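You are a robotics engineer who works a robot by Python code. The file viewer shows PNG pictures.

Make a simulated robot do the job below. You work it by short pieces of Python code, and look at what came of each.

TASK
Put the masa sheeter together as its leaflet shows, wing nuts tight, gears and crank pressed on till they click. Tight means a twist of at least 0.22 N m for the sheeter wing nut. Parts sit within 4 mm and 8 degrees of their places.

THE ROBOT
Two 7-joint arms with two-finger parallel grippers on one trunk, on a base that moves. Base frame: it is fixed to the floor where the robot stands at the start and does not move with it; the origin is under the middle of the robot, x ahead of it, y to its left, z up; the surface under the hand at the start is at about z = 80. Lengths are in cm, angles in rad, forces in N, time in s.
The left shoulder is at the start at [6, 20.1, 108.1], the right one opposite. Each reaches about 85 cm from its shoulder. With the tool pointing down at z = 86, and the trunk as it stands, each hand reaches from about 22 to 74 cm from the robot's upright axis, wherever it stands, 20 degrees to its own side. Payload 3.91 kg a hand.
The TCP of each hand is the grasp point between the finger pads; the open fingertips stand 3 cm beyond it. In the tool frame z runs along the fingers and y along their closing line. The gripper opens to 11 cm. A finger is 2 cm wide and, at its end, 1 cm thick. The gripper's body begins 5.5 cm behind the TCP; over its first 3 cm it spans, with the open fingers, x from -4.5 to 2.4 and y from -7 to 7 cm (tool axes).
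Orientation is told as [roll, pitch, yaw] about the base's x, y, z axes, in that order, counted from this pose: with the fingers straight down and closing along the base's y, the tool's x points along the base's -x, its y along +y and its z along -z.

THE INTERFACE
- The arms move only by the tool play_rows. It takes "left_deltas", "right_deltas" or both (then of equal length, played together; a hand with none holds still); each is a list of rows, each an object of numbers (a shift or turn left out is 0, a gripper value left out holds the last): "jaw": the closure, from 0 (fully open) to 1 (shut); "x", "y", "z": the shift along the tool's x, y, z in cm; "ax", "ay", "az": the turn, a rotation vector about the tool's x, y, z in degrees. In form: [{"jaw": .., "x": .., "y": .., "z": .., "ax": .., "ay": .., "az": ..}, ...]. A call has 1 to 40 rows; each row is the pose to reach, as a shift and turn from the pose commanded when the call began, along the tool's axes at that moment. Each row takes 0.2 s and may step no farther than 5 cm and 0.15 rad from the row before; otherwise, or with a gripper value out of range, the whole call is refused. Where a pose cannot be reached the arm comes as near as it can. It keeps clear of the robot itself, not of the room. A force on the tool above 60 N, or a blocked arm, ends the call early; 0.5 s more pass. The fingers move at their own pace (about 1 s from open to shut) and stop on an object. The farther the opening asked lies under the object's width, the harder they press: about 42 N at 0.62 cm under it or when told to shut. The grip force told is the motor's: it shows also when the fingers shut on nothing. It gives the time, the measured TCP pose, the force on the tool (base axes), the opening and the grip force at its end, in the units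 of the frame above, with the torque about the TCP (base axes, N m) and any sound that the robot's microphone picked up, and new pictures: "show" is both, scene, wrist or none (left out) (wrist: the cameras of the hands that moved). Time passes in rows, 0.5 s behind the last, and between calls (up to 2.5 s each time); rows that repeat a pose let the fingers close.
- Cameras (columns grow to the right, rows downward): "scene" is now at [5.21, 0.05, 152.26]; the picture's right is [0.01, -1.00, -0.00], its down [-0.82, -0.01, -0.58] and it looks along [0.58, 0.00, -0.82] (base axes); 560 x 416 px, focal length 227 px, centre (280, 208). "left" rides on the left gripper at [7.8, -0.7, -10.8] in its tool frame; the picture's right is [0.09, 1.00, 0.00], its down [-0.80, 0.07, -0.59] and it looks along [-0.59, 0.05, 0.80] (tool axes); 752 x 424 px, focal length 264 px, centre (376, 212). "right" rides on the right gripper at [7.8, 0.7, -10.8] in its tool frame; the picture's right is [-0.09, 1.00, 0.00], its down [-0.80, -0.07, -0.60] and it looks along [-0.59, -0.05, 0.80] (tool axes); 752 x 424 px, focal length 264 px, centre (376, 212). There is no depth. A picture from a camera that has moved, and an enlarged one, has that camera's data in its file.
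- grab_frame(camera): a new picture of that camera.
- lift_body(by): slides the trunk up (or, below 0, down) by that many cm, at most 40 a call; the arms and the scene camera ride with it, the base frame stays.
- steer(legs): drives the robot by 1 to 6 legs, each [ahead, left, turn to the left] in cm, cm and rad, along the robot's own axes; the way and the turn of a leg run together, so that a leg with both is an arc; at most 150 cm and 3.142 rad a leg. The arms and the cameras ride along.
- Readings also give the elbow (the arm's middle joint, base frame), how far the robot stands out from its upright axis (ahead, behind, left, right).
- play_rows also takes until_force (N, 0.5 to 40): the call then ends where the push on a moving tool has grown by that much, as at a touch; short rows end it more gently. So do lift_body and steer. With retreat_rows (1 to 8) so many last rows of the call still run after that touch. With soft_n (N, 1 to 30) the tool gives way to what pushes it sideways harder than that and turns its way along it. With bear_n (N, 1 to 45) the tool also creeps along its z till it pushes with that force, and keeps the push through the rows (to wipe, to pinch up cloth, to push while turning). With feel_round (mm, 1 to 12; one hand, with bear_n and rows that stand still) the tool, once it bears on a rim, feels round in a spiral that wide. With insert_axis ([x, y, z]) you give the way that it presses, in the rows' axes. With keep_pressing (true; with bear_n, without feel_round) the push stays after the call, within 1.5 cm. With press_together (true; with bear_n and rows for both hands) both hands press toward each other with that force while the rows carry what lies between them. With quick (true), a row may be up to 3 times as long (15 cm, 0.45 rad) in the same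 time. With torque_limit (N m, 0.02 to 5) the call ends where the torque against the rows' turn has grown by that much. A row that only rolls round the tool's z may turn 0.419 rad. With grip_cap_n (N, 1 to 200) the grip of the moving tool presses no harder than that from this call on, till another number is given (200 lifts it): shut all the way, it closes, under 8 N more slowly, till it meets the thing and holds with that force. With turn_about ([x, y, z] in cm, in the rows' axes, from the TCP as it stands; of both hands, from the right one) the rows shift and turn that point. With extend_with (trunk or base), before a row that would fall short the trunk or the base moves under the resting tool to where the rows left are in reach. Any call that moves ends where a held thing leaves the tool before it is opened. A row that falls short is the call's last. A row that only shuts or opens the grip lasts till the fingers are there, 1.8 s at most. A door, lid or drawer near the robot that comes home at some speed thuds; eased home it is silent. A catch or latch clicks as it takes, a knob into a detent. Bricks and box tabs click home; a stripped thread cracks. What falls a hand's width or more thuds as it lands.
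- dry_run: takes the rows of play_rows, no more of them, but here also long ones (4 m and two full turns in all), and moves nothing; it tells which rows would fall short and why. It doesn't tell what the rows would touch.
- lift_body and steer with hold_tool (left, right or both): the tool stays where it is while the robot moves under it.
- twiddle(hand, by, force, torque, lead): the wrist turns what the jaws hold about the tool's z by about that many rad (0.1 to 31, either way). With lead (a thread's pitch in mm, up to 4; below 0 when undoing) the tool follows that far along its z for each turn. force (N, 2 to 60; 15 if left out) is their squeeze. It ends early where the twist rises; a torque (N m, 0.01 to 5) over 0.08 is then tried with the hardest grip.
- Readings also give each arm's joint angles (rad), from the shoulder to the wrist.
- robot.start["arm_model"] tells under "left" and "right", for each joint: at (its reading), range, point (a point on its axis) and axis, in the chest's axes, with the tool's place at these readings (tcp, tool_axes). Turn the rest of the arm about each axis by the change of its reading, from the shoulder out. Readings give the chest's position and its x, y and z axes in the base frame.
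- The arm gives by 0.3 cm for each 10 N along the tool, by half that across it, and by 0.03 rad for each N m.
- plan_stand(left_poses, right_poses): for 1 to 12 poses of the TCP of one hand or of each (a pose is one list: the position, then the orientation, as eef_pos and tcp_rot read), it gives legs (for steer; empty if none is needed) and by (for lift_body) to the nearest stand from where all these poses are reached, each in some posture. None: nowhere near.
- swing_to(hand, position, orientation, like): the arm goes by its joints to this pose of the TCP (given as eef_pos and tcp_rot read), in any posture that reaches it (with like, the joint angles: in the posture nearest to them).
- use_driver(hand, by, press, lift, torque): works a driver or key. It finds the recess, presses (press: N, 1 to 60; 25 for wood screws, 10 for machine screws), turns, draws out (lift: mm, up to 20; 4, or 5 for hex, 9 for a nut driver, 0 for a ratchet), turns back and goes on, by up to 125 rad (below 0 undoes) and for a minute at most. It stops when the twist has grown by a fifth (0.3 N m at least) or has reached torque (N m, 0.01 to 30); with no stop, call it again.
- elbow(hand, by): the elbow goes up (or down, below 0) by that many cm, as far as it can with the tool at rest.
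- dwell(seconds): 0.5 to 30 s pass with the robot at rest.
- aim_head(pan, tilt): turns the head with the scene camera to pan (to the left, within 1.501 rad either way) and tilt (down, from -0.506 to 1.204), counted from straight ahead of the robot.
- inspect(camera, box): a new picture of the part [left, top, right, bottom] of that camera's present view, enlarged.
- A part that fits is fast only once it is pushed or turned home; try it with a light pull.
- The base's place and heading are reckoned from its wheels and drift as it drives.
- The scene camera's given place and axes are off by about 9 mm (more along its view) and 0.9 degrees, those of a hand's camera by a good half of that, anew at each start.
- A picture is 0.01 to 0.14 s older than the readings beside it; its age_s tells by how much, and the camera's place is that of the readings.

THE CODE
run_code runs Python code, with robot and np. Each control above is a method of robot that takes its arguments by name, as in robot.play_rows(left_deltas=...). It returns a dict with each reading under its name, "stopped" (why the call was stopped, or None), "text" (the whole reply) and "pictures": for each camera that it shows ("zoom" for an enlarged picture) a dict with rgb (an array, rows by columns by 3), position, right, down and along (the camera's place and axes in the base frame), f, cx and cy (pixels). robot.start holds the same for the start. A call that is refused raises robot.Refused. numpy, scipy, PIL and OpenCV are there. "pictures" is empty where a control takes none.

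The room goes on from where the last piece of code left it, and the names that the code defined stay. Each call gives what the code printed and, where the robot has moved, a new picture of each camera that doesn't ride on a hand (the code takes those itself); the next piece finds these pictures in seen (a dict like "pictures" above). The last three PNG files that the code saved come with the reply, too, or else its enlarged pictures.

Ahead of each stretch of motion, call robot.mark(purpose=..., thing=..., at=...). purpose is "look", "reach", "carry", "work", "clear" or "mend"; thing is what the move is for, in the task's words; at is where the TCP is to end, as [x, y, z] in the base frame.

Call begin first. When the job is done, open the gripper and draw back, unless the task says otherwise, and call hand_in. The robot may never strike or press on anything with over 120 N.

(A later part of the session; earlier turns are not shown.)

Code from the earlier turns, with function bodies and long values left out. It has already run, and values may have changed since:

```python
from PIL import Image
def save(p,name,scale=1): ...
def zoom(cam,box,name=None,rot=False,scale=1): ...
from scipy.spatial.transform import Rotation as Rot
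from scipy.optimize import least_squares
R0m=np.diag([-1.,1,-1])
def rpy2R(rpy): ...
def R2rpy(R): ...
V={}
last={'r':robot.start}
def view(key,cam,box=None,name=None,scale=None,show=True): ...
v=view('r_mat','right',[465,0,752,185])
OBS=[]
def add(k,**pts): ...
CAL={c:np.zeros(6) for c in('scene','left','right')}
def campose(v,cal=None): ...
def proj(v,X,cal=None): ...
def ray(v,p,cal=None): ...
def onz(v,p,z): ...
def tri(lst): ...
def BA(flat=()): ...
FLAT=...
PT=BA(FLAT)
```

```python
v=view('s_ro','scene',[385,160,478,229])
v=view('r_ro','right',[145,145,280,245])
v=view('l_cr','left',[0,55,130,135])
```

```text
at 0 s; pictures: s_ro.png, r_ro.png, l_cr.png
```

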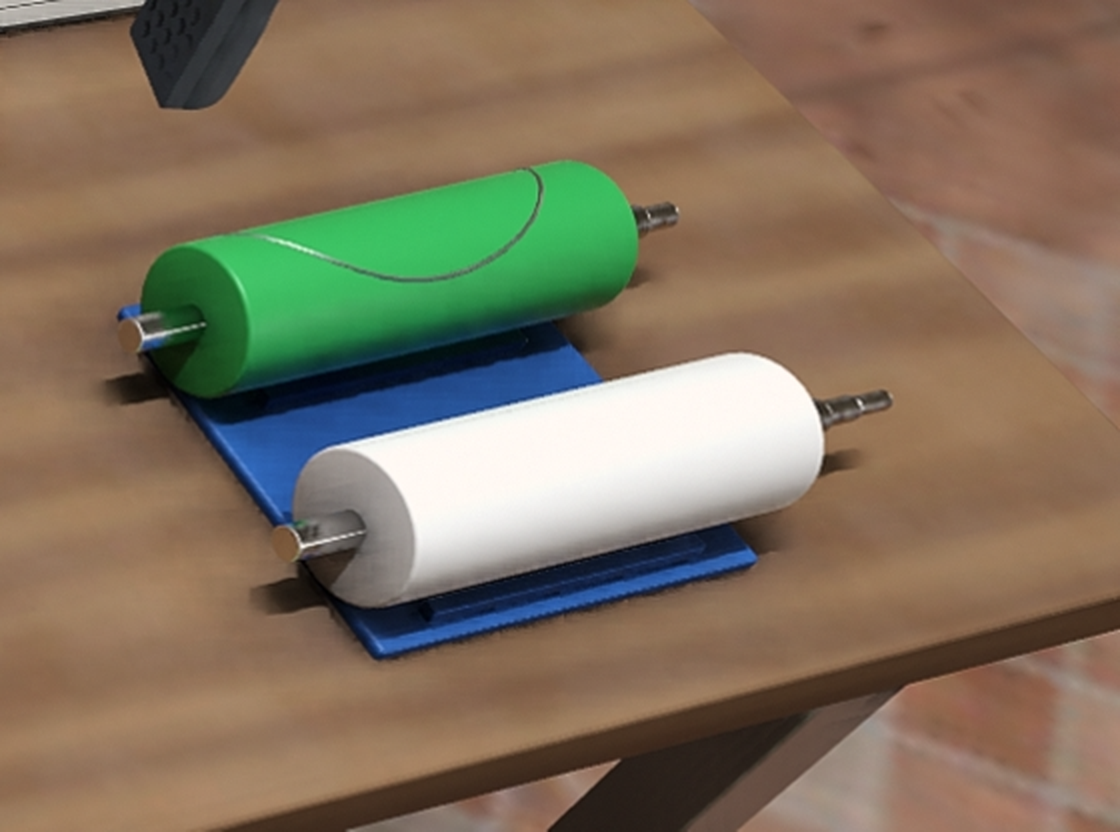

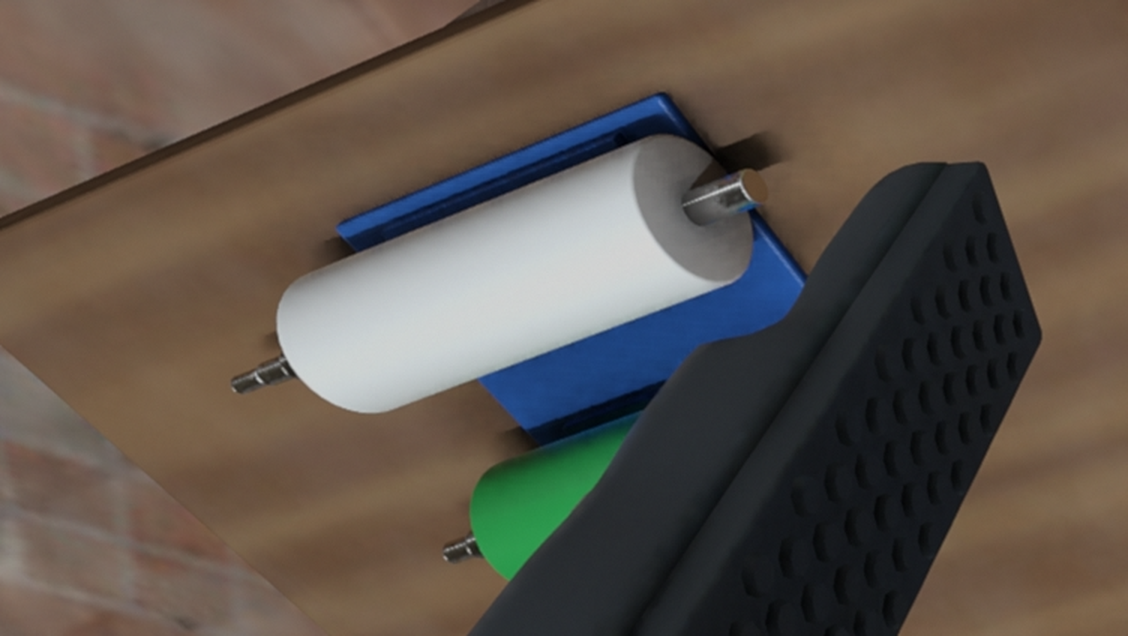

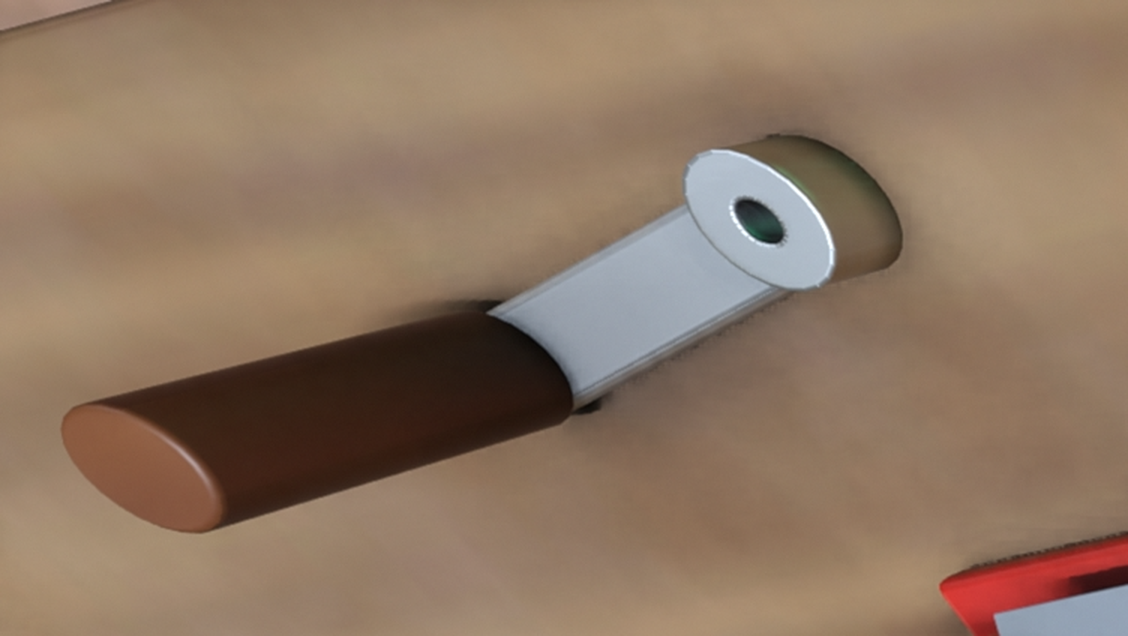

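```python
v=view('l_b1','left',[300,40,425,110])
v=view('r_b1','right',[510,45,635,115])
v=view('l_ho','left',[260,200,450,275])
```

```text
at 0 s; pictures: l_b1.png, r_b1.png, l_ho.png
```

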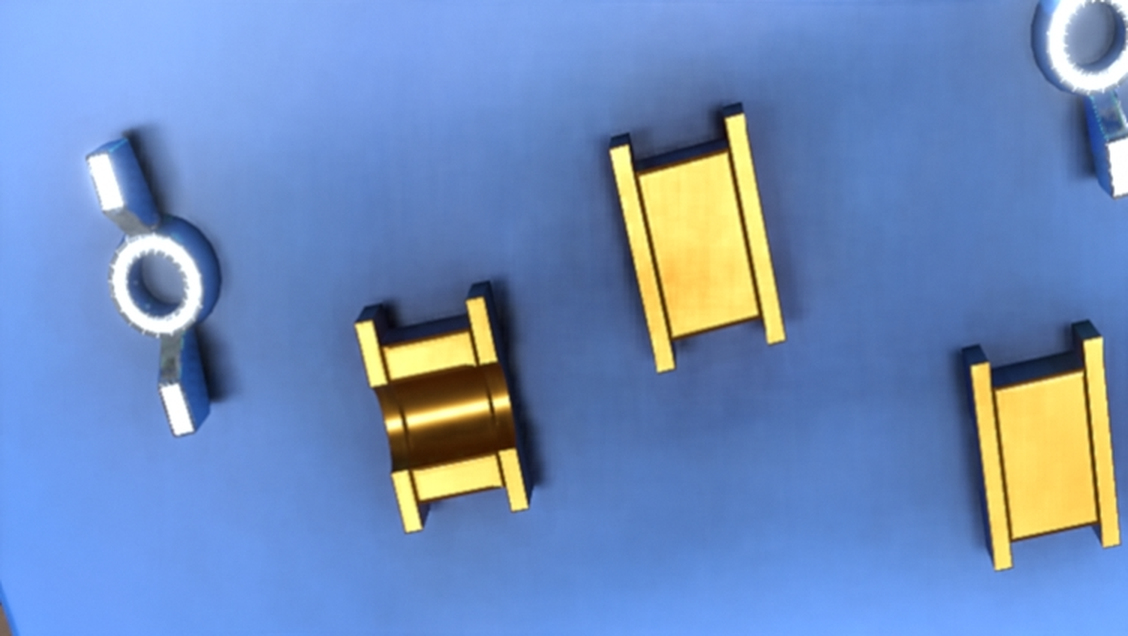

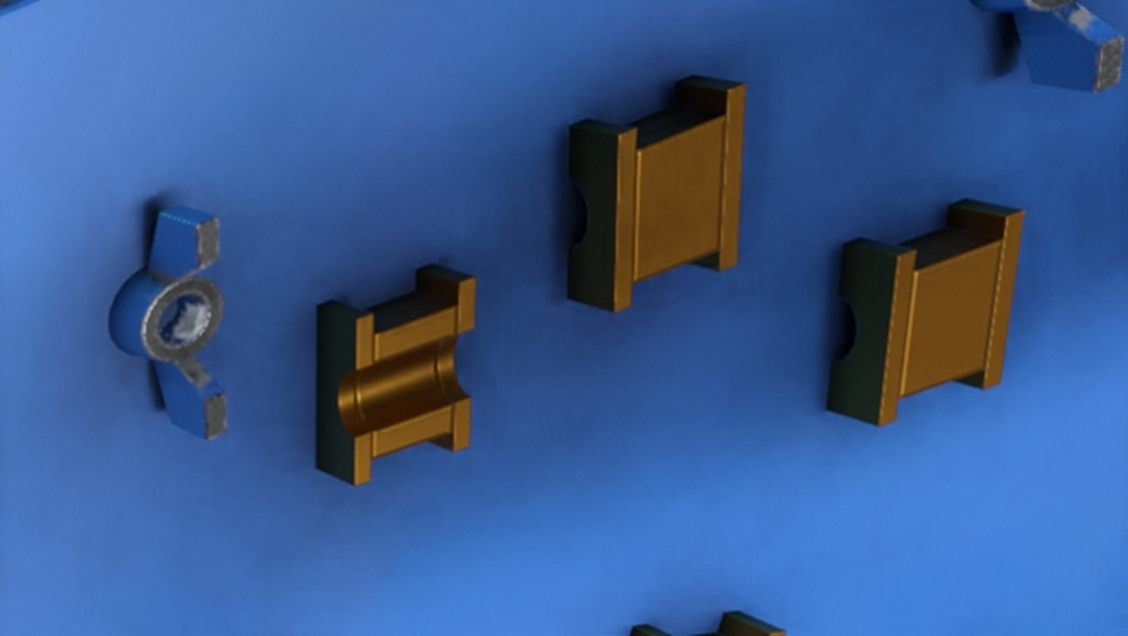

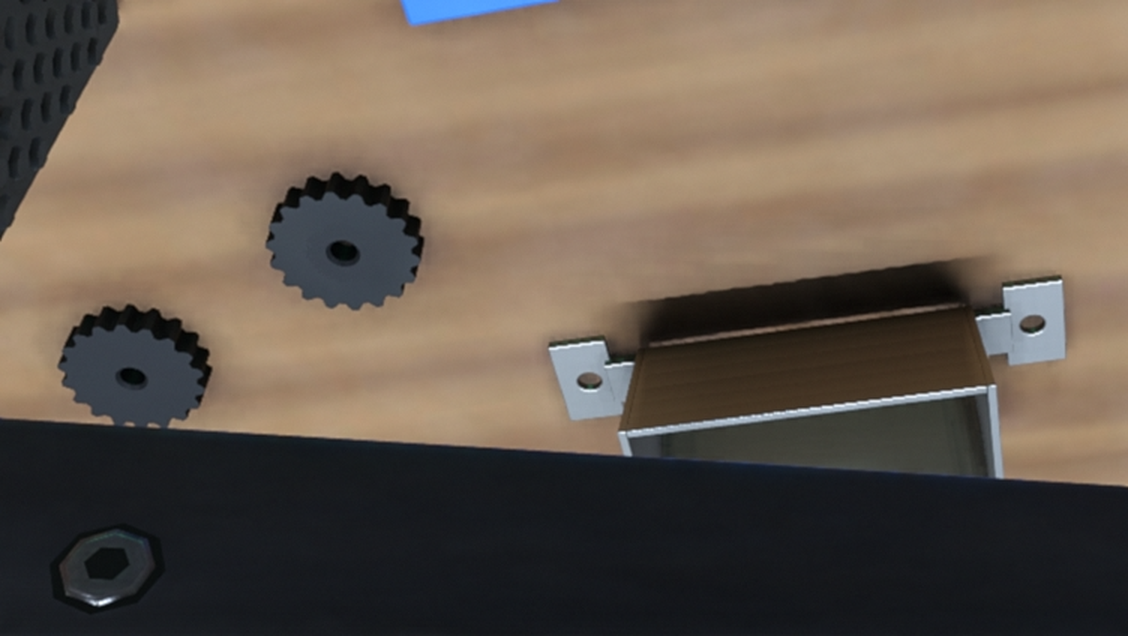

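```python
th=np.radians(15.92); U=np.array([np.cos(th),np.sin(th),0]); W=np.array([-np.sin(th),np.cos(th),0]); EZ=np.array([0,0,1.])
O=(PT['sFL']+PT['sNR'])/2; O[2]=0
def F(X): X=np.asarray(X)-O; return np.stack([X@U,X@W,X[...,2]],-1)
def B(u,w,z): return O+u*U+w*W+z*EZ
for n in PT:
    if n[0] in 'LRsc': print(n,F(PT[n]))
# lower half
c=[tri([('l_b1',a),('r_b1',b)]) for a,b in [((356,322),(357,316)),((485,296),(476,280)),((528,510),(469,447)),((405,533),(356,485))]]
print('lower',np.array(c),[np.linalg.norm(c[i]-c[i-1]) for i in range(4)])
c=[tri([('l_b1',a),('r_b1',b)]) for a,b in [((610,149),(619,134)),((744,113),(746,85)),((786,342),(737,265)),((657,373),(616,311))]]
print('upper',np.array(c),[np.linalg.norm(c[i]-c[i-1]) for i in range(4)])
z=np.mean(c,0)[2]
b=[onz('l_b1',p,z) for p in [(639,175),(727,152),(759,318),(673,339)]]; print('body',[np.linalg.norm(b[i]-b[i-1]) for i in range(4)])
print('groove',np.linalg.norm(onz('l_b1',(371,387),z)-onz('l_b1',(392,471),z)))
# nut
w1=tri([('l_b1',(104,182)),('r_b1',(208,242))]); w2=tri([('l_b1',(178,409)),('r_b1',(216,414))]); nc=tri([('l_b1',(156,284)),('r_b1',(183,318))])
print('wing',w1,w2,nc)
e1=onz('l_b1',(96,155),w1[2]); e2=onz('l_b1',(184,434),w1[2]); print('span',np.linalg.norm(e1-e2),'thick',np.linalg.norm(onz('l_b1',(174,435),w1[2])-onz('l_b1',(194,432),w1[2])),'boss',np.linalg.norm(onz('l_b1',(110,284),nc[2])-onz('l_b1',(202,284),nc[2])),'hole',np.linalg.norm(onz('l_b1',(128,284),nc[2])-onz('l_b1',(185,284),nc[2])))
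# roller
a=tri([('s_ro',(287,544)),('r_ro',(754,187))]); b=tri([('s_ro',(889,399)),('r_ro',(235,386))]); print('white ends',a,b,F(a),F(b),np.linalg.norm(a-b))
f=tri([('s_ro',(353,526)),('r_ro',(692,208))]); print('white face',f,F(f),np.linalg.norm(a-f))
gb=tri([('s_ro',(675,213)),('r_ro',(447,553))]); ga=onz('s_ro',(129,336),a[2]); print('green',ga,gb,F(ga),F(gb),np.linalg.norm(ga-gb))
# crank
hb=tri([('l_cr',(143,468)),('r_fr',(131,207))]); print('handle top',hb,np.linalg.norm((hb-PT['crank'])[:2]))
print('gear1',onz('l_ho',(343,252),80.97),F(onz('l_ho',(343,252),80.97)),F(PT['g2']),'dia',np.linalg.norm(onz('l_ho',(266,245),80.97)-onz('l_ho',(419,259),80.97)))
print('hop',F(onz('l_ho',(590,381),80.4)),F(onz('l_ho',(1032,323),80.4)))
S0=view('s0','scene',show=False,scale=1)
for p in [(150,293),(489,208),(157,160),(424,140)]: print('table',F(onz('s0',p,80.15)))
print('leaflet',F(onz('s_fr',(561,150),80.2)),F(onz('s_ro',(0,30),80.2)))
print('robot',F([-0.17,-0.27,0]))
```

```text
LM_fi [ 1.357  7.827 93.736]
LM_fo [ 1.426  9.139 93.735]
LM_ni [-1.3    7.871 93.734]
LM_no [-1.293  9.157 93.74 ]
LN_ni [-6.933  7.869 93.731]
LN_no [-6.912  9.204 93.736]
RM_fi [ 1.373 -7.861 93.731]
RM_fo [ 1.369 -9.184 93.728]
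RM_ni [-1.315 -7.814 93.743]
RM_no [-1.292 -9.169 93.734]
RN_ni [-6.948 -7.833 93.745]
RN_no [-6.926 -9.141 93.732]
cFR [ 2.994 -7.803 88.409]
cNL [-7.481  7.722 82.923]
cNR [-7.511 -7.751 82.989]
crank [-14.535  -7.989  81.523]
sFL [ 5.635  8.521 95.096]
sNL [-5.639  8.518 95.094]
sNR [-5.635 -8.521 95.096]
lower [[44.071 11.392 82.135]
 [43.575 13.416 82.183]
 [46.638 14.232 82.2  ]
 [47.156 12.215 82.236]] [np.float64(3.194316740649041), np.float64(2.0836466650758343), np.float64(3.1702223421645668), np.float64(2.0822433441438912)]
upper [[41.375 15.251 82.156]
 [40.754 17.238 82.187]
 [43.789 18.209 82.198]
 [44.393 16.2   82.24 ]] [np.float64(3.165567378998675), np.float64(2.0823142039685294), np.float64(3.186911208942085), np.float64(2.098720121851684)]
body [np.float64(2.3271194161173026), np.float64(1.379033747213841), np.float64(2.3360457312709495), np.float64(1.3932381599961294)]
groove 1.2797188239124517
wing [42.329  7.732 83.121] [45.384  8.689 83.044] [43.844  8.218 81.911]
span 3.930182885218362 thick 0.32579759251771234 boss 1.452685821448413 hole 0.9000339384651549
white ends [ 56.698 -47.714  82.822] [ 62.631 -68.948  83.044] [-12.713 -32.677  82.822] [-12.832 -54.724  83.044] 22.04806511396287
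white face [ 56.982 -49.626  83.414] [-12.964 -34.593  83.414] 2.020981156763433
green [ 65.215 -45.235  82.822] [ 70.724 -65.241  83.109] [ -3.842 -32.629  82.822] [ -4.032 -53.379  83.109] 20.752613002464365
handle top [ 51.528 -31.549  87.306] 7.830942226092692
gear1 [73.523  6.711 80.97 ] [18.395 15.046 80.97 ] [22.783  5.187 80.974] dia 5.40926634687732
hop [26.852 22.061 80.4  ] [27.145 38.995 80.4  ]
table [-19.803  60.606  80.15 ]
table [-20.684 -64.166  80.15 ]
table [41.422 61.035 80.15 ]
table [ 21.777 -65.488  80.15 ]
leaflet [14.579 -7.33  80.2  ] [ 12.549 -38.549  80.2  ]
robot [-54.386  28.546   0.   ]
at 0 s; pictures: none, as the robot has not moved
```

```python
def onplane(v,p,n,d):
    P,dd=ray(v,p); return P+dd*((d-P@n)/(dd@n))
def onw(v,p,w): return F(onplane(v,p,W,O@W+w))
def onu(v,p,u): return F(onplane(v,p,U,O@U+u))
zt=93.735
print('near post far edge',F(onz('l_fr',(186,391),zt)),F(onz('l_fr',(219,385),zt)),F(onz('l_fr',(639,304),zt)),F(onz('l_fr',(676,297),zt)))
print('far post near edge',F(onz('l_fr',(366,566),zt)),F(onz('s_fr',(222,180),zt)),F(onz('s_fr',(266,173),zt)),F(onz('s_fr',(761,74),zt)),F(onz('s_fr',(805,66),zt)))
print('slot floor',onw('l_fr',(291,343),-7.85),onw('l_fr',(349,403),-7.85),onw('l_fr',(401,460),-7.85),onw('l_fr',(450,513),-7.85),onw('l_fr',(723,257),9.19))
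for p in [(287,544),(353,526),(889,399)]: print('white',F(onz('s_ro',p,83.05)))
for p in [(754,187),(692,208),(235,386)]: print('white r',F(onz('r_ro',p,83.05)))
for p in [(129,336),(193,321),(675,213)]: print('green',F(onz('s_ro',p,83.05)))
AM=robot.start['arm_model']
def fk(h,q,pts=False):
    m=AM[h]; R=np.eye(3); t=np.zeros(3); out=[]
    for i in range(7):
        a=np.array(m['axis'][i]); a=a/np.linalg.norm(a); p=np.array(m['point'][i]); out.append(R@p+t)
        Ri=Rot.from_rotvec(a*(q[i]-m['at'][i])).as_matrix()
        t=R@(p-Ri@p)+t; R=R@Ri
    T=np.array(m['tool_axes']).T
    return (R@np.array(m['tcp'])+t, R@T, out) if pts else (R@np.array(m['tcp'])+t, R@T)
def ik(h,p,R,q0=None,wq=0.02):
    m=AM[h]; rg=np.array(m['range']); q0=np.array(m['at']) if q0 is None else np.array(q0)
    def res(q):
        a,b=fk(h,q); return np.concatenate([a-p,20*Rot.from_matrix(b@R.T).as_rotvec(),wq*(q-q0)])
    s=least_squares(res,np.clip(q0,rg[:,0]+.06,rg[:,1]-.06),bounds=(rg[:,0]+.05,rg[:,1]-.05))
    return s.x,np.linalg.norm(s.fun[:6])
poses={'left':[('b',(-12,27,84),(0,0,0)),('b',(2,47,84),(0,0,.3)),('slotR',(2.6,-8.5,94),(0,0,0)),('slotRn',(-5.6,-8.5,104),(0,0,0)),('slotL',(-2.6,8.5,94),(0,0,0)),('bar2',(-9,57.4,83.3),(0,0,-.2)),('hop',(27,30.5,88),(0,0,1.57)),('hop2',(0,0,103),(0,0,1.57))],
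'right':[('rol',(-12.8,-42,84),(0,0,-1.57)),('rol',(-12.8,-42,84),(0,0,1.57)),('rol2',(2.6,0,93),(0,0,-1.57)),('rol2',(2.6,0,93),(0,0,1.57)),('g1',(18.4,15,83.3),(0,0,0)),('g2',(22.8,5.2,83.3),(0,0,0)),('gi',(2.6,-13,92),(1.57,0,0)),('gi',(-2.6,-17,92),(1.57,0,0)),('cr',(-14.5,-8,83.3),(0,0,-1.4)),('ci',(-2.6,-15,92),None)]}
for st in [(-43,8,0),(-43,5,0),(-46,8,0)]:
  print('stand',st)
  for h in poses:
    for n,p,r in poses[h]:
        R=rpy2R(r) if r is not None else np.array([[0,0,1],[1,0,0],[0,1,0]],float).T
        q,e=ik(h,np.array(p)-np.array([st[0],st[1],108+st[2]]),R)
        print(' ',h,n,round(e,2),q.round(2),fk(h,q,True)[2][3].round(0))
view('s_low','scene',[130,200,500,400])
```

```text
near post far edge [-3.929 -9.136 93.735] [-3.913 -7.848 93.735] [-3.875  7.805 93.735] [-3.868  9.106 93.735]
far post near edge [ 4.022 -9.098 93.735] [ 3.993  9.2   93.735] [ 3.925  7.882 93.735] [ 3.93  -7.677 93.735] [ 3.899 -9.091 93.735]
slot floor [-3.912 -7.85  90.834] [-1.287 -7.85  90.759] [ 1.354 -7.85  90.777] [ 4.018 -7.85  90.773] [-3.919  9.19  90.864]
white [-12.838 -32.494  83.05 ]
white [-12.766 -34.893  83.05 ]
white [-12.84  -54.691  83.05 ]
white r [-12.774 -32.497  83.05 ]
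white r [-12.866 -34.901  83.05 ]
white r [-12.831 -54.742  83.05 ]
green [ -3.992 -32.43   83.05 ]
green [ -3.97  -34.832  83.05 ]
green [ -3.996 -53.438  83.05 ]
stand (-43, 8, 0)
  left b 0.0 [-0.36  0.69 -0.41  2.34 -0.51  0.19  0.53] [26. 22. 27.]
  left b 0.0 [ 0.36  0.71 -0.13  1.67 -0.39  0.64  0.15] [26. 36. 21.]
  left slotR 0.0 [-0.73  1.14  0.02  1.16 -0.31  1.11  0.92] [29.  6. 20.]
  left slotRn 0.0 [-0.86  0.88  0.07  1.33 -0.28  1.23  1.05] [23.  9. 27.]
  left slotL 0.0 [-0.55  0.74 -0.02  1.81 -0.39  0.82  0.84] [25. 18. 28.]
  left bar2 0.0 [ 0.8   0.58  0.    1.79 -0.46  0.57 -0.63] [19. 42. 22.]
  left hop 0.0 [ 0.02  1.4  -0.11  0.31 -0.25  1.42  1.57] [39. 23.  5.]
  left hop2 0.0 [-0.91  0.82 -0.33  1.43 -0.04  1.14  2.25] [21. 10. 28.]
  right rol 0.0 [ 0.63  0.53 -0.31  1.87 -0.13  0.49  0.8 ] [ 20. -40.  24.]
  right rol 0.0 [ 1.2   0.55  0.42  1.87 -0.79  0.64 -1.82] [ 12. -45.  22.]
  right rol2 0.0 [-0.55  0.75 -0.31  1.74 -0.17  0.79  2.01] [ 25. -17.  27.]
  right rol2 0.0 [ 0.02  0.78  0.48  1.74 -0.81  1.   -0.65] [ 30. -29.  22.]
  right g1 0.0 [-0.37  1.5   0.14  0.61 -0.5   1.22  0.61] [ 37. -10.   7.]
  right g2 0.0 [-0.21  1.47  0.14  0.55 -0.51  1.25  0.42] [ 39. -15.   6.]
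  right gi 0.0 [ 0.97  1.14  0.63  1.49  0.46  1.34 -0.74] [ 23. -49.   5.]
  right gi 0.0 [ 1.07  1.05  0.54  1.58  0.47  1.42 -0.85] [ 20. -50.   7.]
  right cr 0.0 [-0.59  0.8  -0.53  2.41  0.34  0.09  1.25] [ 26. -16.  27.]
  right ci 0.0 [0.76 0.96 0.13 1.63 0.76 1.53 0.48] [ 26. -45.  12.]
stand (-43, 5, 0)
  left b 0.0 [-0.24  0.65 -0.41  2.34 -0.57  0.2   0.47] [26. 25. 27.]
  left b 0.0 [ 0.42  0.72 -0.12  1.61 -0.37  0.67  0.07] [26. 37. 21.]
  left slotR 0.0 [-0.7   1.07  0.02  1.26 -0.32  1.06  0.9 ] [29.  8. 22.]
  left slotRn 0.0 [-0.82  0.81  0.07  1.44 -0.29  1.19  1.03] [22. 11. 28.]
  left slotL 0.0 [-0.5   0.69 -0.03  1.86 -0.41  0.81  0.79] [25. 20. 28.]
  left bar2 0.0 [ 0.86  0.6   0.02  1.7  -0.43  0.62 -0.72] [18. 43. 21.]
  left hop 0.0 [ 0.06  1.41 -0.09  0.27 -0.26  1.44  1.52] [39. 24.  5.]
  left hop2 0.0 [-0.88  0.76 -0.34  1.51 -0.06  1.11  2.21] [21. 12. 29.]
  right rol 0.0 [ 0.55  0.52 -0.35  1.95 -0.15  0.44  0.86] [ 20. -38.  25.]
  right rol 0.0 [ 1.14  0.52  0.39  1.95 -0.83  0.6  -1.71] [ 13. -45.  22.]
  right rol2 0.0 [-0.6   0.79 -0.3   1.7  -0.15  0.81  2.05] [ 26. -15.  27.]
  right rol2 0.0 [-0.05  0.83  0.48  1.7  -0.81  1.01 -0.6 ] [ 31. -27.  22.]
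  right g1 0.0 [-0.42  1.59  0.15  0.45 -0.49  1.29  0.61] [37. -7.  4.]
  right g2 0.0 [-0.26  1.54  0.14  0.44 -0.5   1.3   0.44] [ 39. -12.   4.]
  right gi 0.0 [ 0.95  1.16  0.66  1.54  0.46  1.24 -0.74] [ 24. -49.   4.]
  right gi 0.0 [ 1.05  1.06  0.57  1.65  0.48  1.33 -0.85] [ 20. -50.   7.]
  right cr 0.0 [-0.69  0.84 -0.51  2.38  0.38  0.11  1.33] [ 25. -13.  27.]
  right ci 0.0 [0.72 0.97 0.14 1.69 0.79 1.46 0.46] [ 27. -44.  12.]
stand (-46, 8, 0)
  left b 0.0 [-0.27  0.69 -0.32  2.24 -0.55  0.28  0.55] [27. 24. 26.]
  left b 0.0 [ 0.34  0.77 -0.12  1.56 -0.37  0.71  0.15] [28. 36. 20.]
  left slotR 0.0 [-0.7   1.2   0.02  1.02 -0.31  1.17  0.87] [30.  5. 19.]
  left slotRn 0.0 [-0.82  0.93  0.06  1.24 -0.28  1.26  0.99] [24.  8. 26.]
  left slotL 0.0 [-0.51  0.78 -0.02  1.7  -0.39  0.87  0.78] [27. 17. 27.]
  left bar2 0.0 [ 0.75  0.63  0.01  1.7  -0.45  0.62 -0.6 ] [20. 42. 21.]
  left hop 1.58 [ 0.04  1.51  0.1   0.08 -0.45  1.48  1.55] [40. 22.  1.]
  left hop2 0.0 [-0.85  0.87 -0.32  1.32 -0.04  1.19  2.21] [23.  9. 27.]
  right rol 0.0 [ 0.59  0.57 -0.3   1.79 -0.14  0.54  0.86] [ 21. -39.  23.]
  right rol 0.0 [ 1.14  0.59  0.43  1.79 -0.79  0.69 -1.78] [ 14. -46.  21.]
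  right rol2 0.0 [-0.49  0.8  -0.28  1.62 -0.18  0.85  1.98] [ 27. -17.  26.]
  right rol2 0.0 [ 0.02  0.84  0.46  1.62 -0.8   1.04 -0.72] [ 31. -28.  21.]
  right g1 0.0 [-0.37  1.68  0.15  0.2  -0.48  1.41  0.48] [37. -7.  1.]
  right g2 0.35 [-0.22  1.68  0.18  0.08 -0.52  1.46  0.29] [ 39. -12.  -1.]
  right gi 0.0 [ 0.92  1.19  0.65  1.37  0.45  1.36 -0.68] [ 25. -48.   3.]
  right gi 0.0 [ 1.03  1.1   0.58  1.48  0.46  1.44 -0.78] [ 21. -50.   6.]
  right cr 0.0 [-0.58  0.81 -0.55  2.31  0.25  0.17  1.32] [ 26. -16.  27.]
  right ci 0.0 [0.75 1.01 0.18 1.52 0.76 1.54 0.56] [ 27. -45.  10.]
at 0 s; pictures: s_low.png
```

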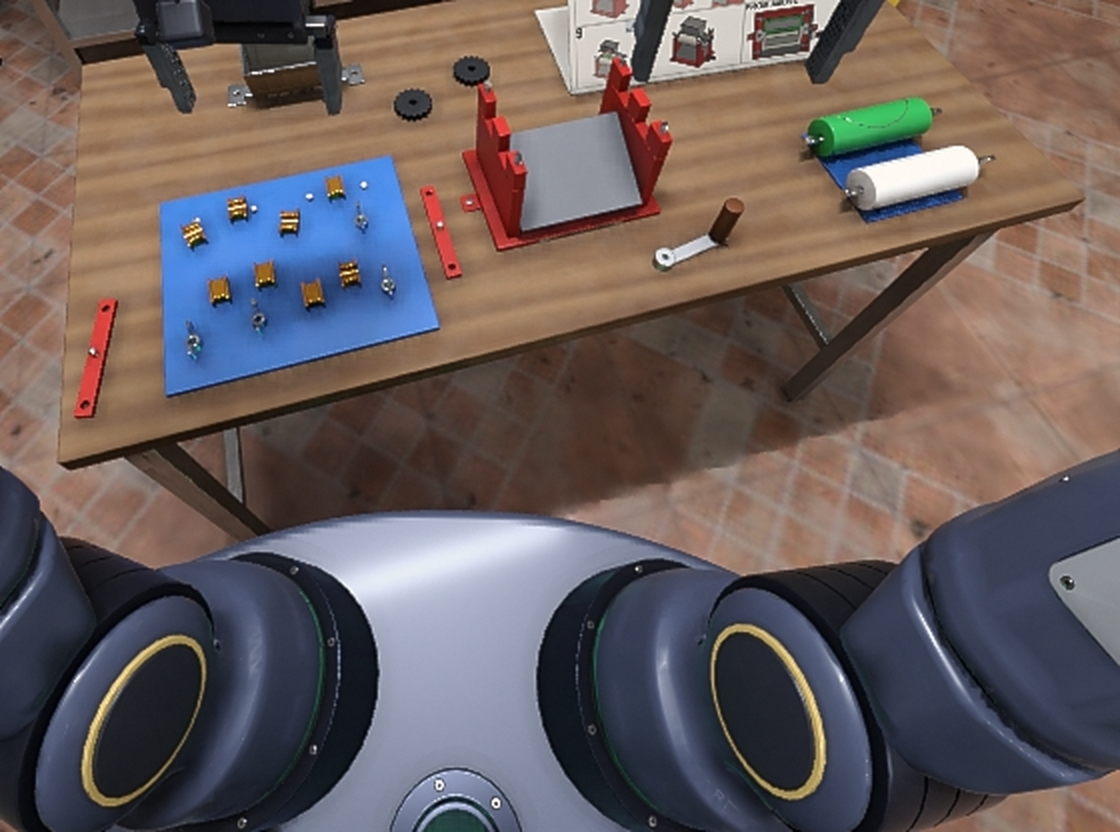

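```python
# half height from the flange's side
P,d=ray('r_b1',(568,297)); top=c[3]; t=((top-P)[:2]@d[:2])/(d[:2]@d[:2]); print('flange bottom',P+t*d,top)
P,d=ray('r_b1',(317,468)); top=np.array([47.156,12.215,82.236]); t=((top-P)[:2]@d[:2])/(d[:2]@d[:2]); print('flange bottom',P+t*d,top)
print('chest front',onz('s_low',(450,510),90),onz('s_low',(450,510),80))
def quad(k,ps,z):
    X=F(np.array([onz(k,p,z) for p in ps])); cen=X.mean(0); d=(X[3]-X[0])+(X[2]-X[1]); return cen,np.degrees(np.arctan2(d[1],d[0]))
parts={}
for n,ps in dict(L1=[(318,246),(365,238),(381,312),(335,321)],L2=[(487,418),(531,418),(526,480),(486,479)],L3=[(607,470),(651,464),(654,520),(614,527)],L4=[(706,413),(750,394),(770,449),(728,464)],
   U1=[(409,184),(459,172),(473,253),(426,265)],U2=[(539,262),(587,252),(594,326),(548,335)],U3=[(657,218),(708,206),(712,284),(665,296)],U4=[(377,516),(416,508),(427,562),(390,569)]).items():
    parts[n]=quad('l_mat',ps,82.19); print(n,parts[n])
for n in ['n1','n2','n3','n4','b1F','b1N','b1P','b2F','b2P','p1','p2','p3','p4','mFL','mFR','mNR','lug']: print(n,F(PT[n]))
PF={n:F(x) for n,x in PT.items()}
goal=B(-43.5,8,0); cur=np.array([-0.17,-0.27,0]); dth=th-0.003
dl=Rot.from_euler('z',-(0.003+dth/2)).apply(goal-cur)/np.sinc(dth/2/np.pi)
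print(dl,dth)
robot.mark(purpose='reach',thing='lower bearing halves and the sheeter frame',at=[float(x) for x in goal+Rot.from_euler('z',th).apply([44.8,16.9,113.2])])
r=robot.steer(legs=[[float(dl[0]),float(dl[1]),float(dth)]]); print(r['text']); last['r']=r
```

```text
flange bottom [44.389 16.202 80.729] [44.393 16.2   82.24 ]
flange bottom [47.164 12.211 80.763] [47.156 12.215 82.236]
chest front [18.014  0.609 90.   ] [20.065  0.691 80.   ]
L1 (array([-7.036, 28.67 , 82.19 ]), np.float64(-0.9333286726046884))
L2 (array([ 2.06 , 34.447, 82.19 ]), np.float64(-11.082863677152655))
L3 (array([ 5.765, 40.394, 82.19 ]), np.float64(1.0965861021891639))
L4 (array([ 3.327, 45.804, 82.19 ]), np.float64(19.748752610510934))
U1 (array([-8.595, 33.163, 82.19 ]), np.float64(1.2127295140666867))
U2 (array([-4.551, 38.136, 82.19 ]), np.float64(0.5413428204814256))
U3 (array([-5.278, 43.428, 82.19 ]), np.float64(3.2410519945048146))
U4 (array([ 5.881, 28.213, 82.19 ]), np.float64(-0.9559722816238433))
n1 [-0.14  25.946 81.856]
n2 [-9.739 24.655 81.858]
n3 [-10.196  39.496  81.86 ]
n4 [-11.027  46.696  81.858]
b1F [ 2.46  16.768 80.655]
b1N [-8.777 16.759 80.653]
b1P [-3.199 16.75  81.682]
b2F [-3.633 56.347 80.651]
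b2P [-9.16  57.413 81.571]
p1 [ 5.581 24.528 81.244]
p2 [ 5.55  31.553 81.244]
p3 [ 5.565 38.564 81.243]
p4 [ 5.645 45.575 81.246]
mFL [10.08  50.112 80.456]
mFR [ 9.956 20.099 80.455]
mNR [-15.893  20.143  80.455]
lug [ 0.028 12.014 80.471]
[ 13.641 -18.921   0.   ] 0.27485641691749724
t: 2.1
left_eef_pos: [54.85, 11.07, 113.11]
left_tcp_rot: [0.001, 0.001, 0.267]
left_force: [-0.3, -0.8, 0.7]
left_moment: [0.03, 0.08, -0.01]
left_gripper_width: 10.99
left_grasp_force: 0.0
left_joint angles: [-0.293, 0.319, 0.014, 1.55, -0.342, 1.395, 0.389]
left_elbow: [24.21, 14.7, 139.32]
right_eef_pos: [60.26, -23.5, 121.07]
right_tcp_rot: [-0.001, 0.004, 0.264]
right_force: [-1.0, 0.5, 0.8]
right_moment: [-0.02, -0.01, 0.01]
right_gripper_width: 10.98
right_grasp_force: 0.0
right_joint angles: [-0.147, 0.183, 0.267, 1.47, -0.368, 1.637, 0.417]
right_elbow: [35.88, -43.19, 139.68]
trunk travel left (down, up): [-52.5, 6.5]
robot x, y, heading: [16.23, -16.8, 0.265]
stands out: [49.7, 28.7, 35.3, 38.2]
chest position: [16.27, -16.8, 108.07]
chest axes: [[0.9645, 0.264, -0.0018], [-0.264, 0.9645, 0.0003], [0.0018, 0.0002, 1.0]]
head pan, tilt: [0.007, 0.956]
at 2 s; pictures: scene
```

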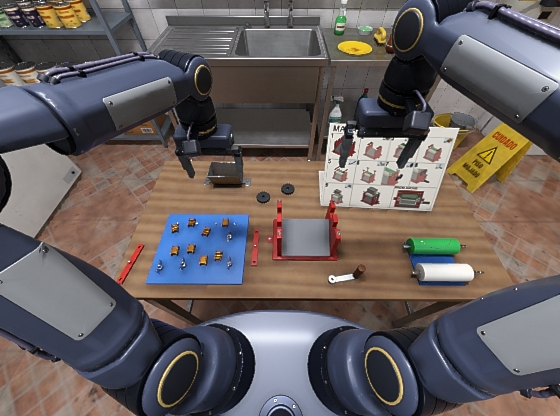

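```python
view('lf1','scene',[322,128,415,197],scale=2.4)
view('lf2','scene',[372,130,465,199],scale=2.4)
view('lf3','scene',[345,160,438,229],scale=2.4)
```

```text
at 2 s; pictures: lf1.png, lf2.png, lf3.png
```

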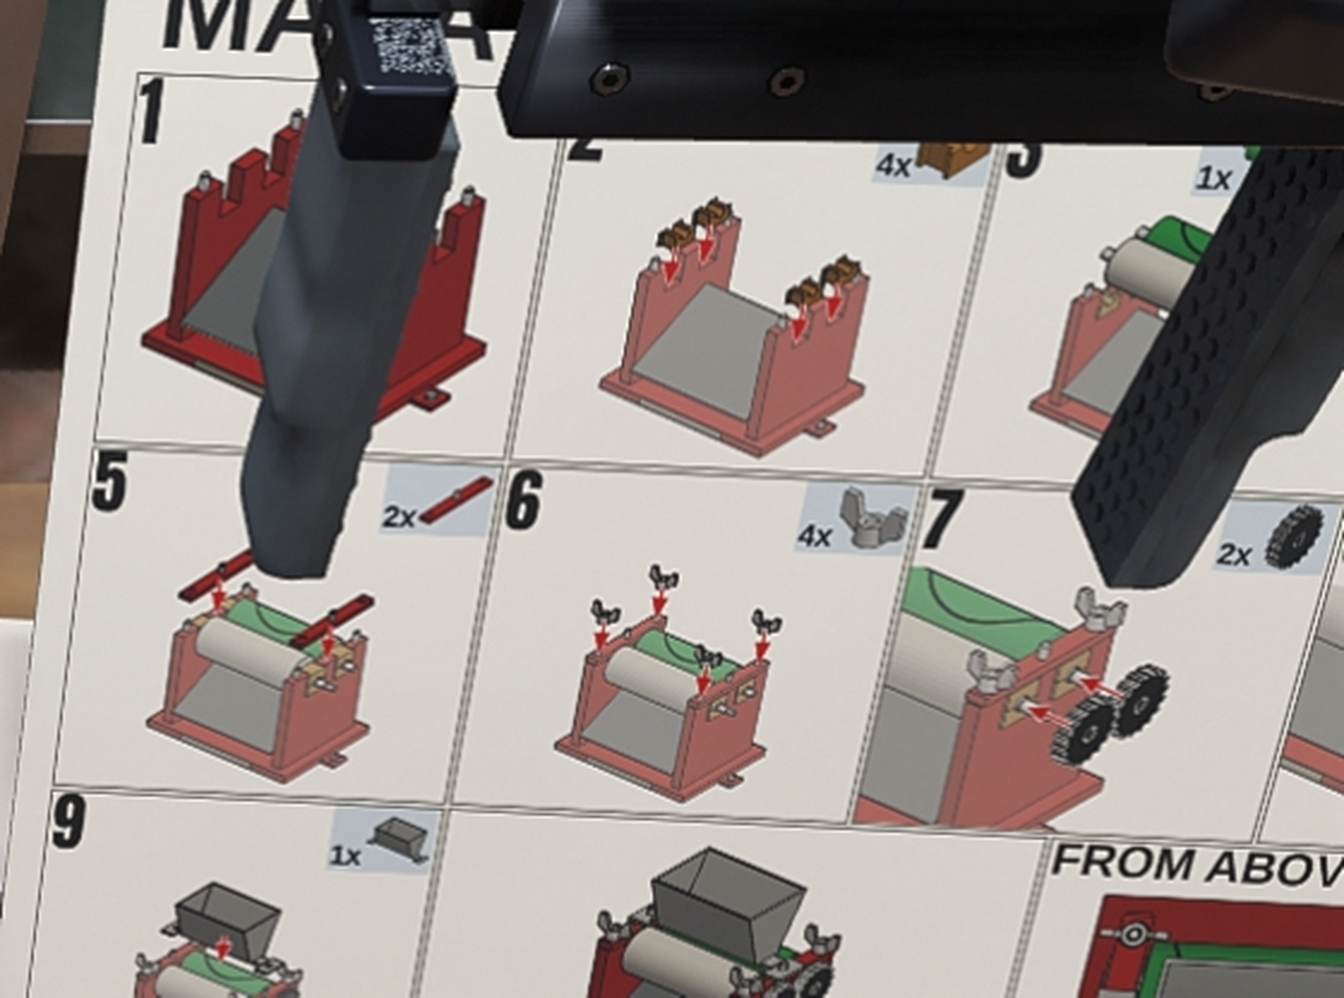

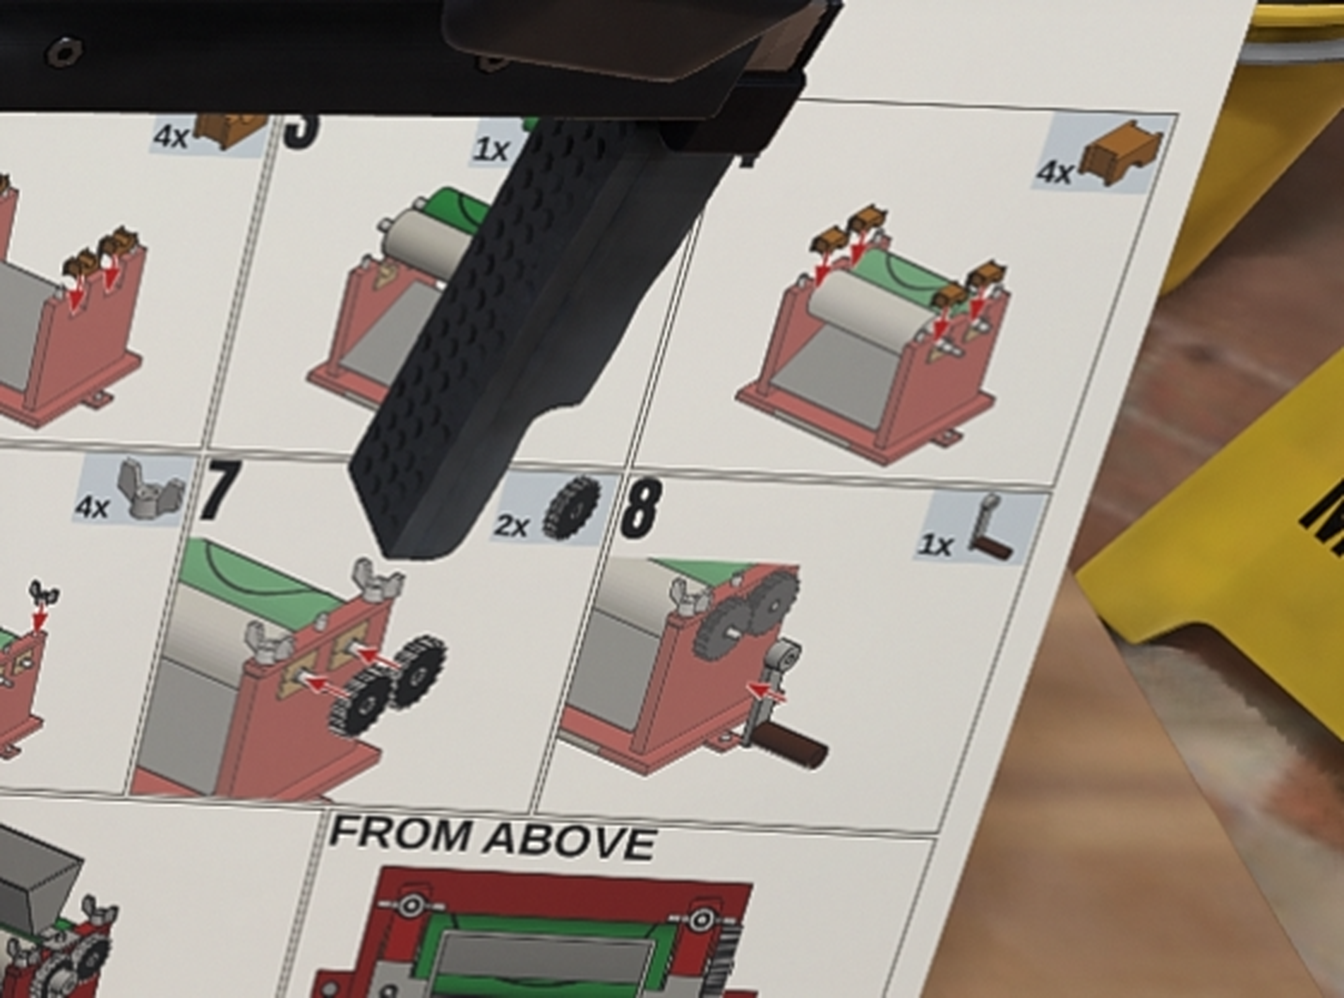

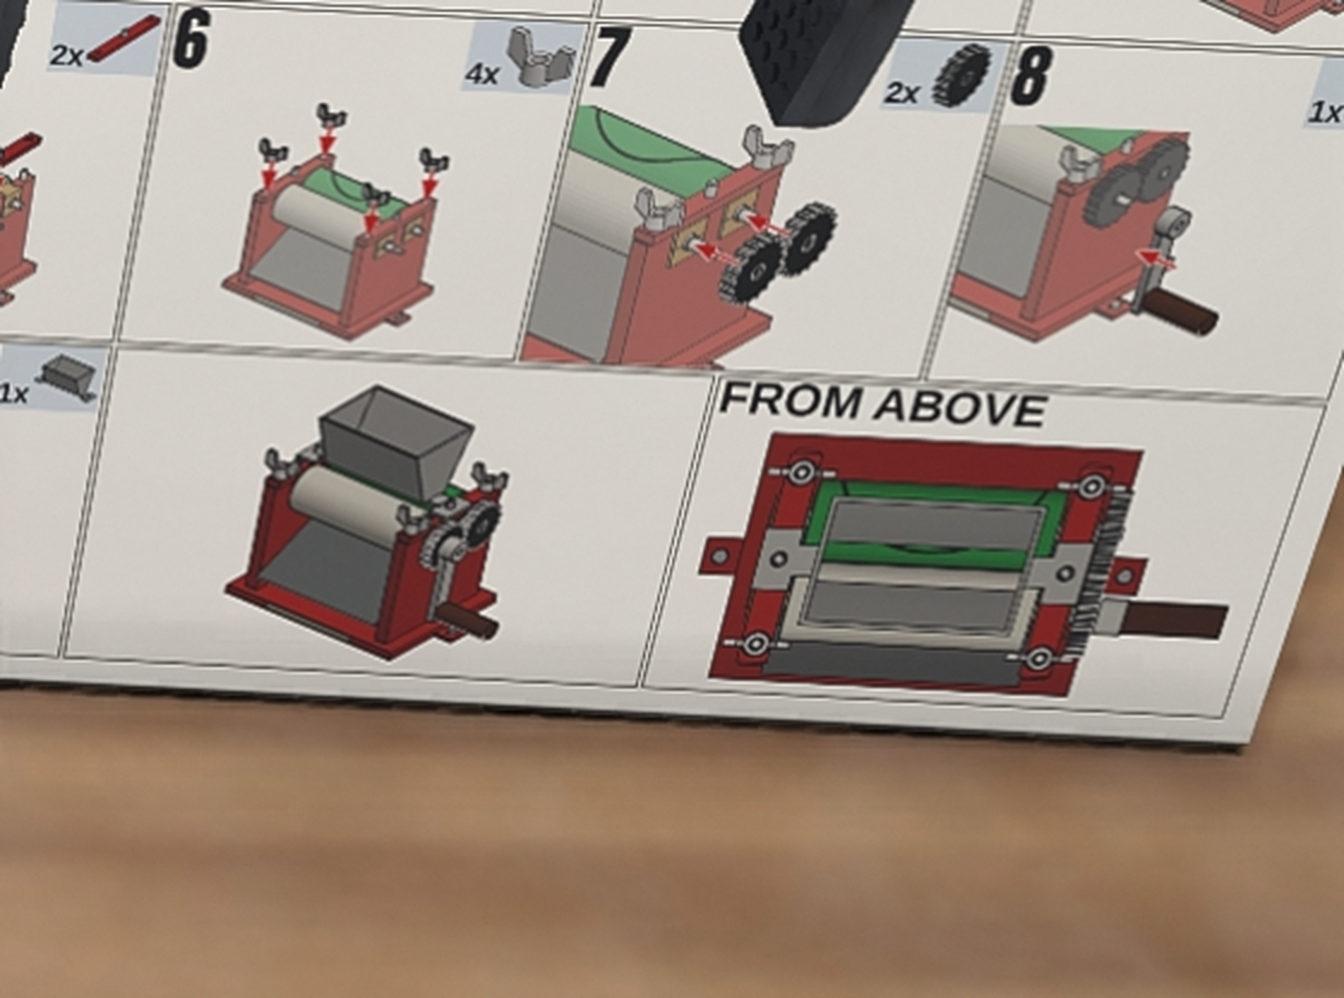

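```python
view('s2','scene',[215,170,375,290])
view('l2','left',[0,0,600,280],scale=2)
view('r2','right',[370,40,752,255],scale=2)
```

```text
at 2 s; pictures: s2.png, l2.png, r2.png
```

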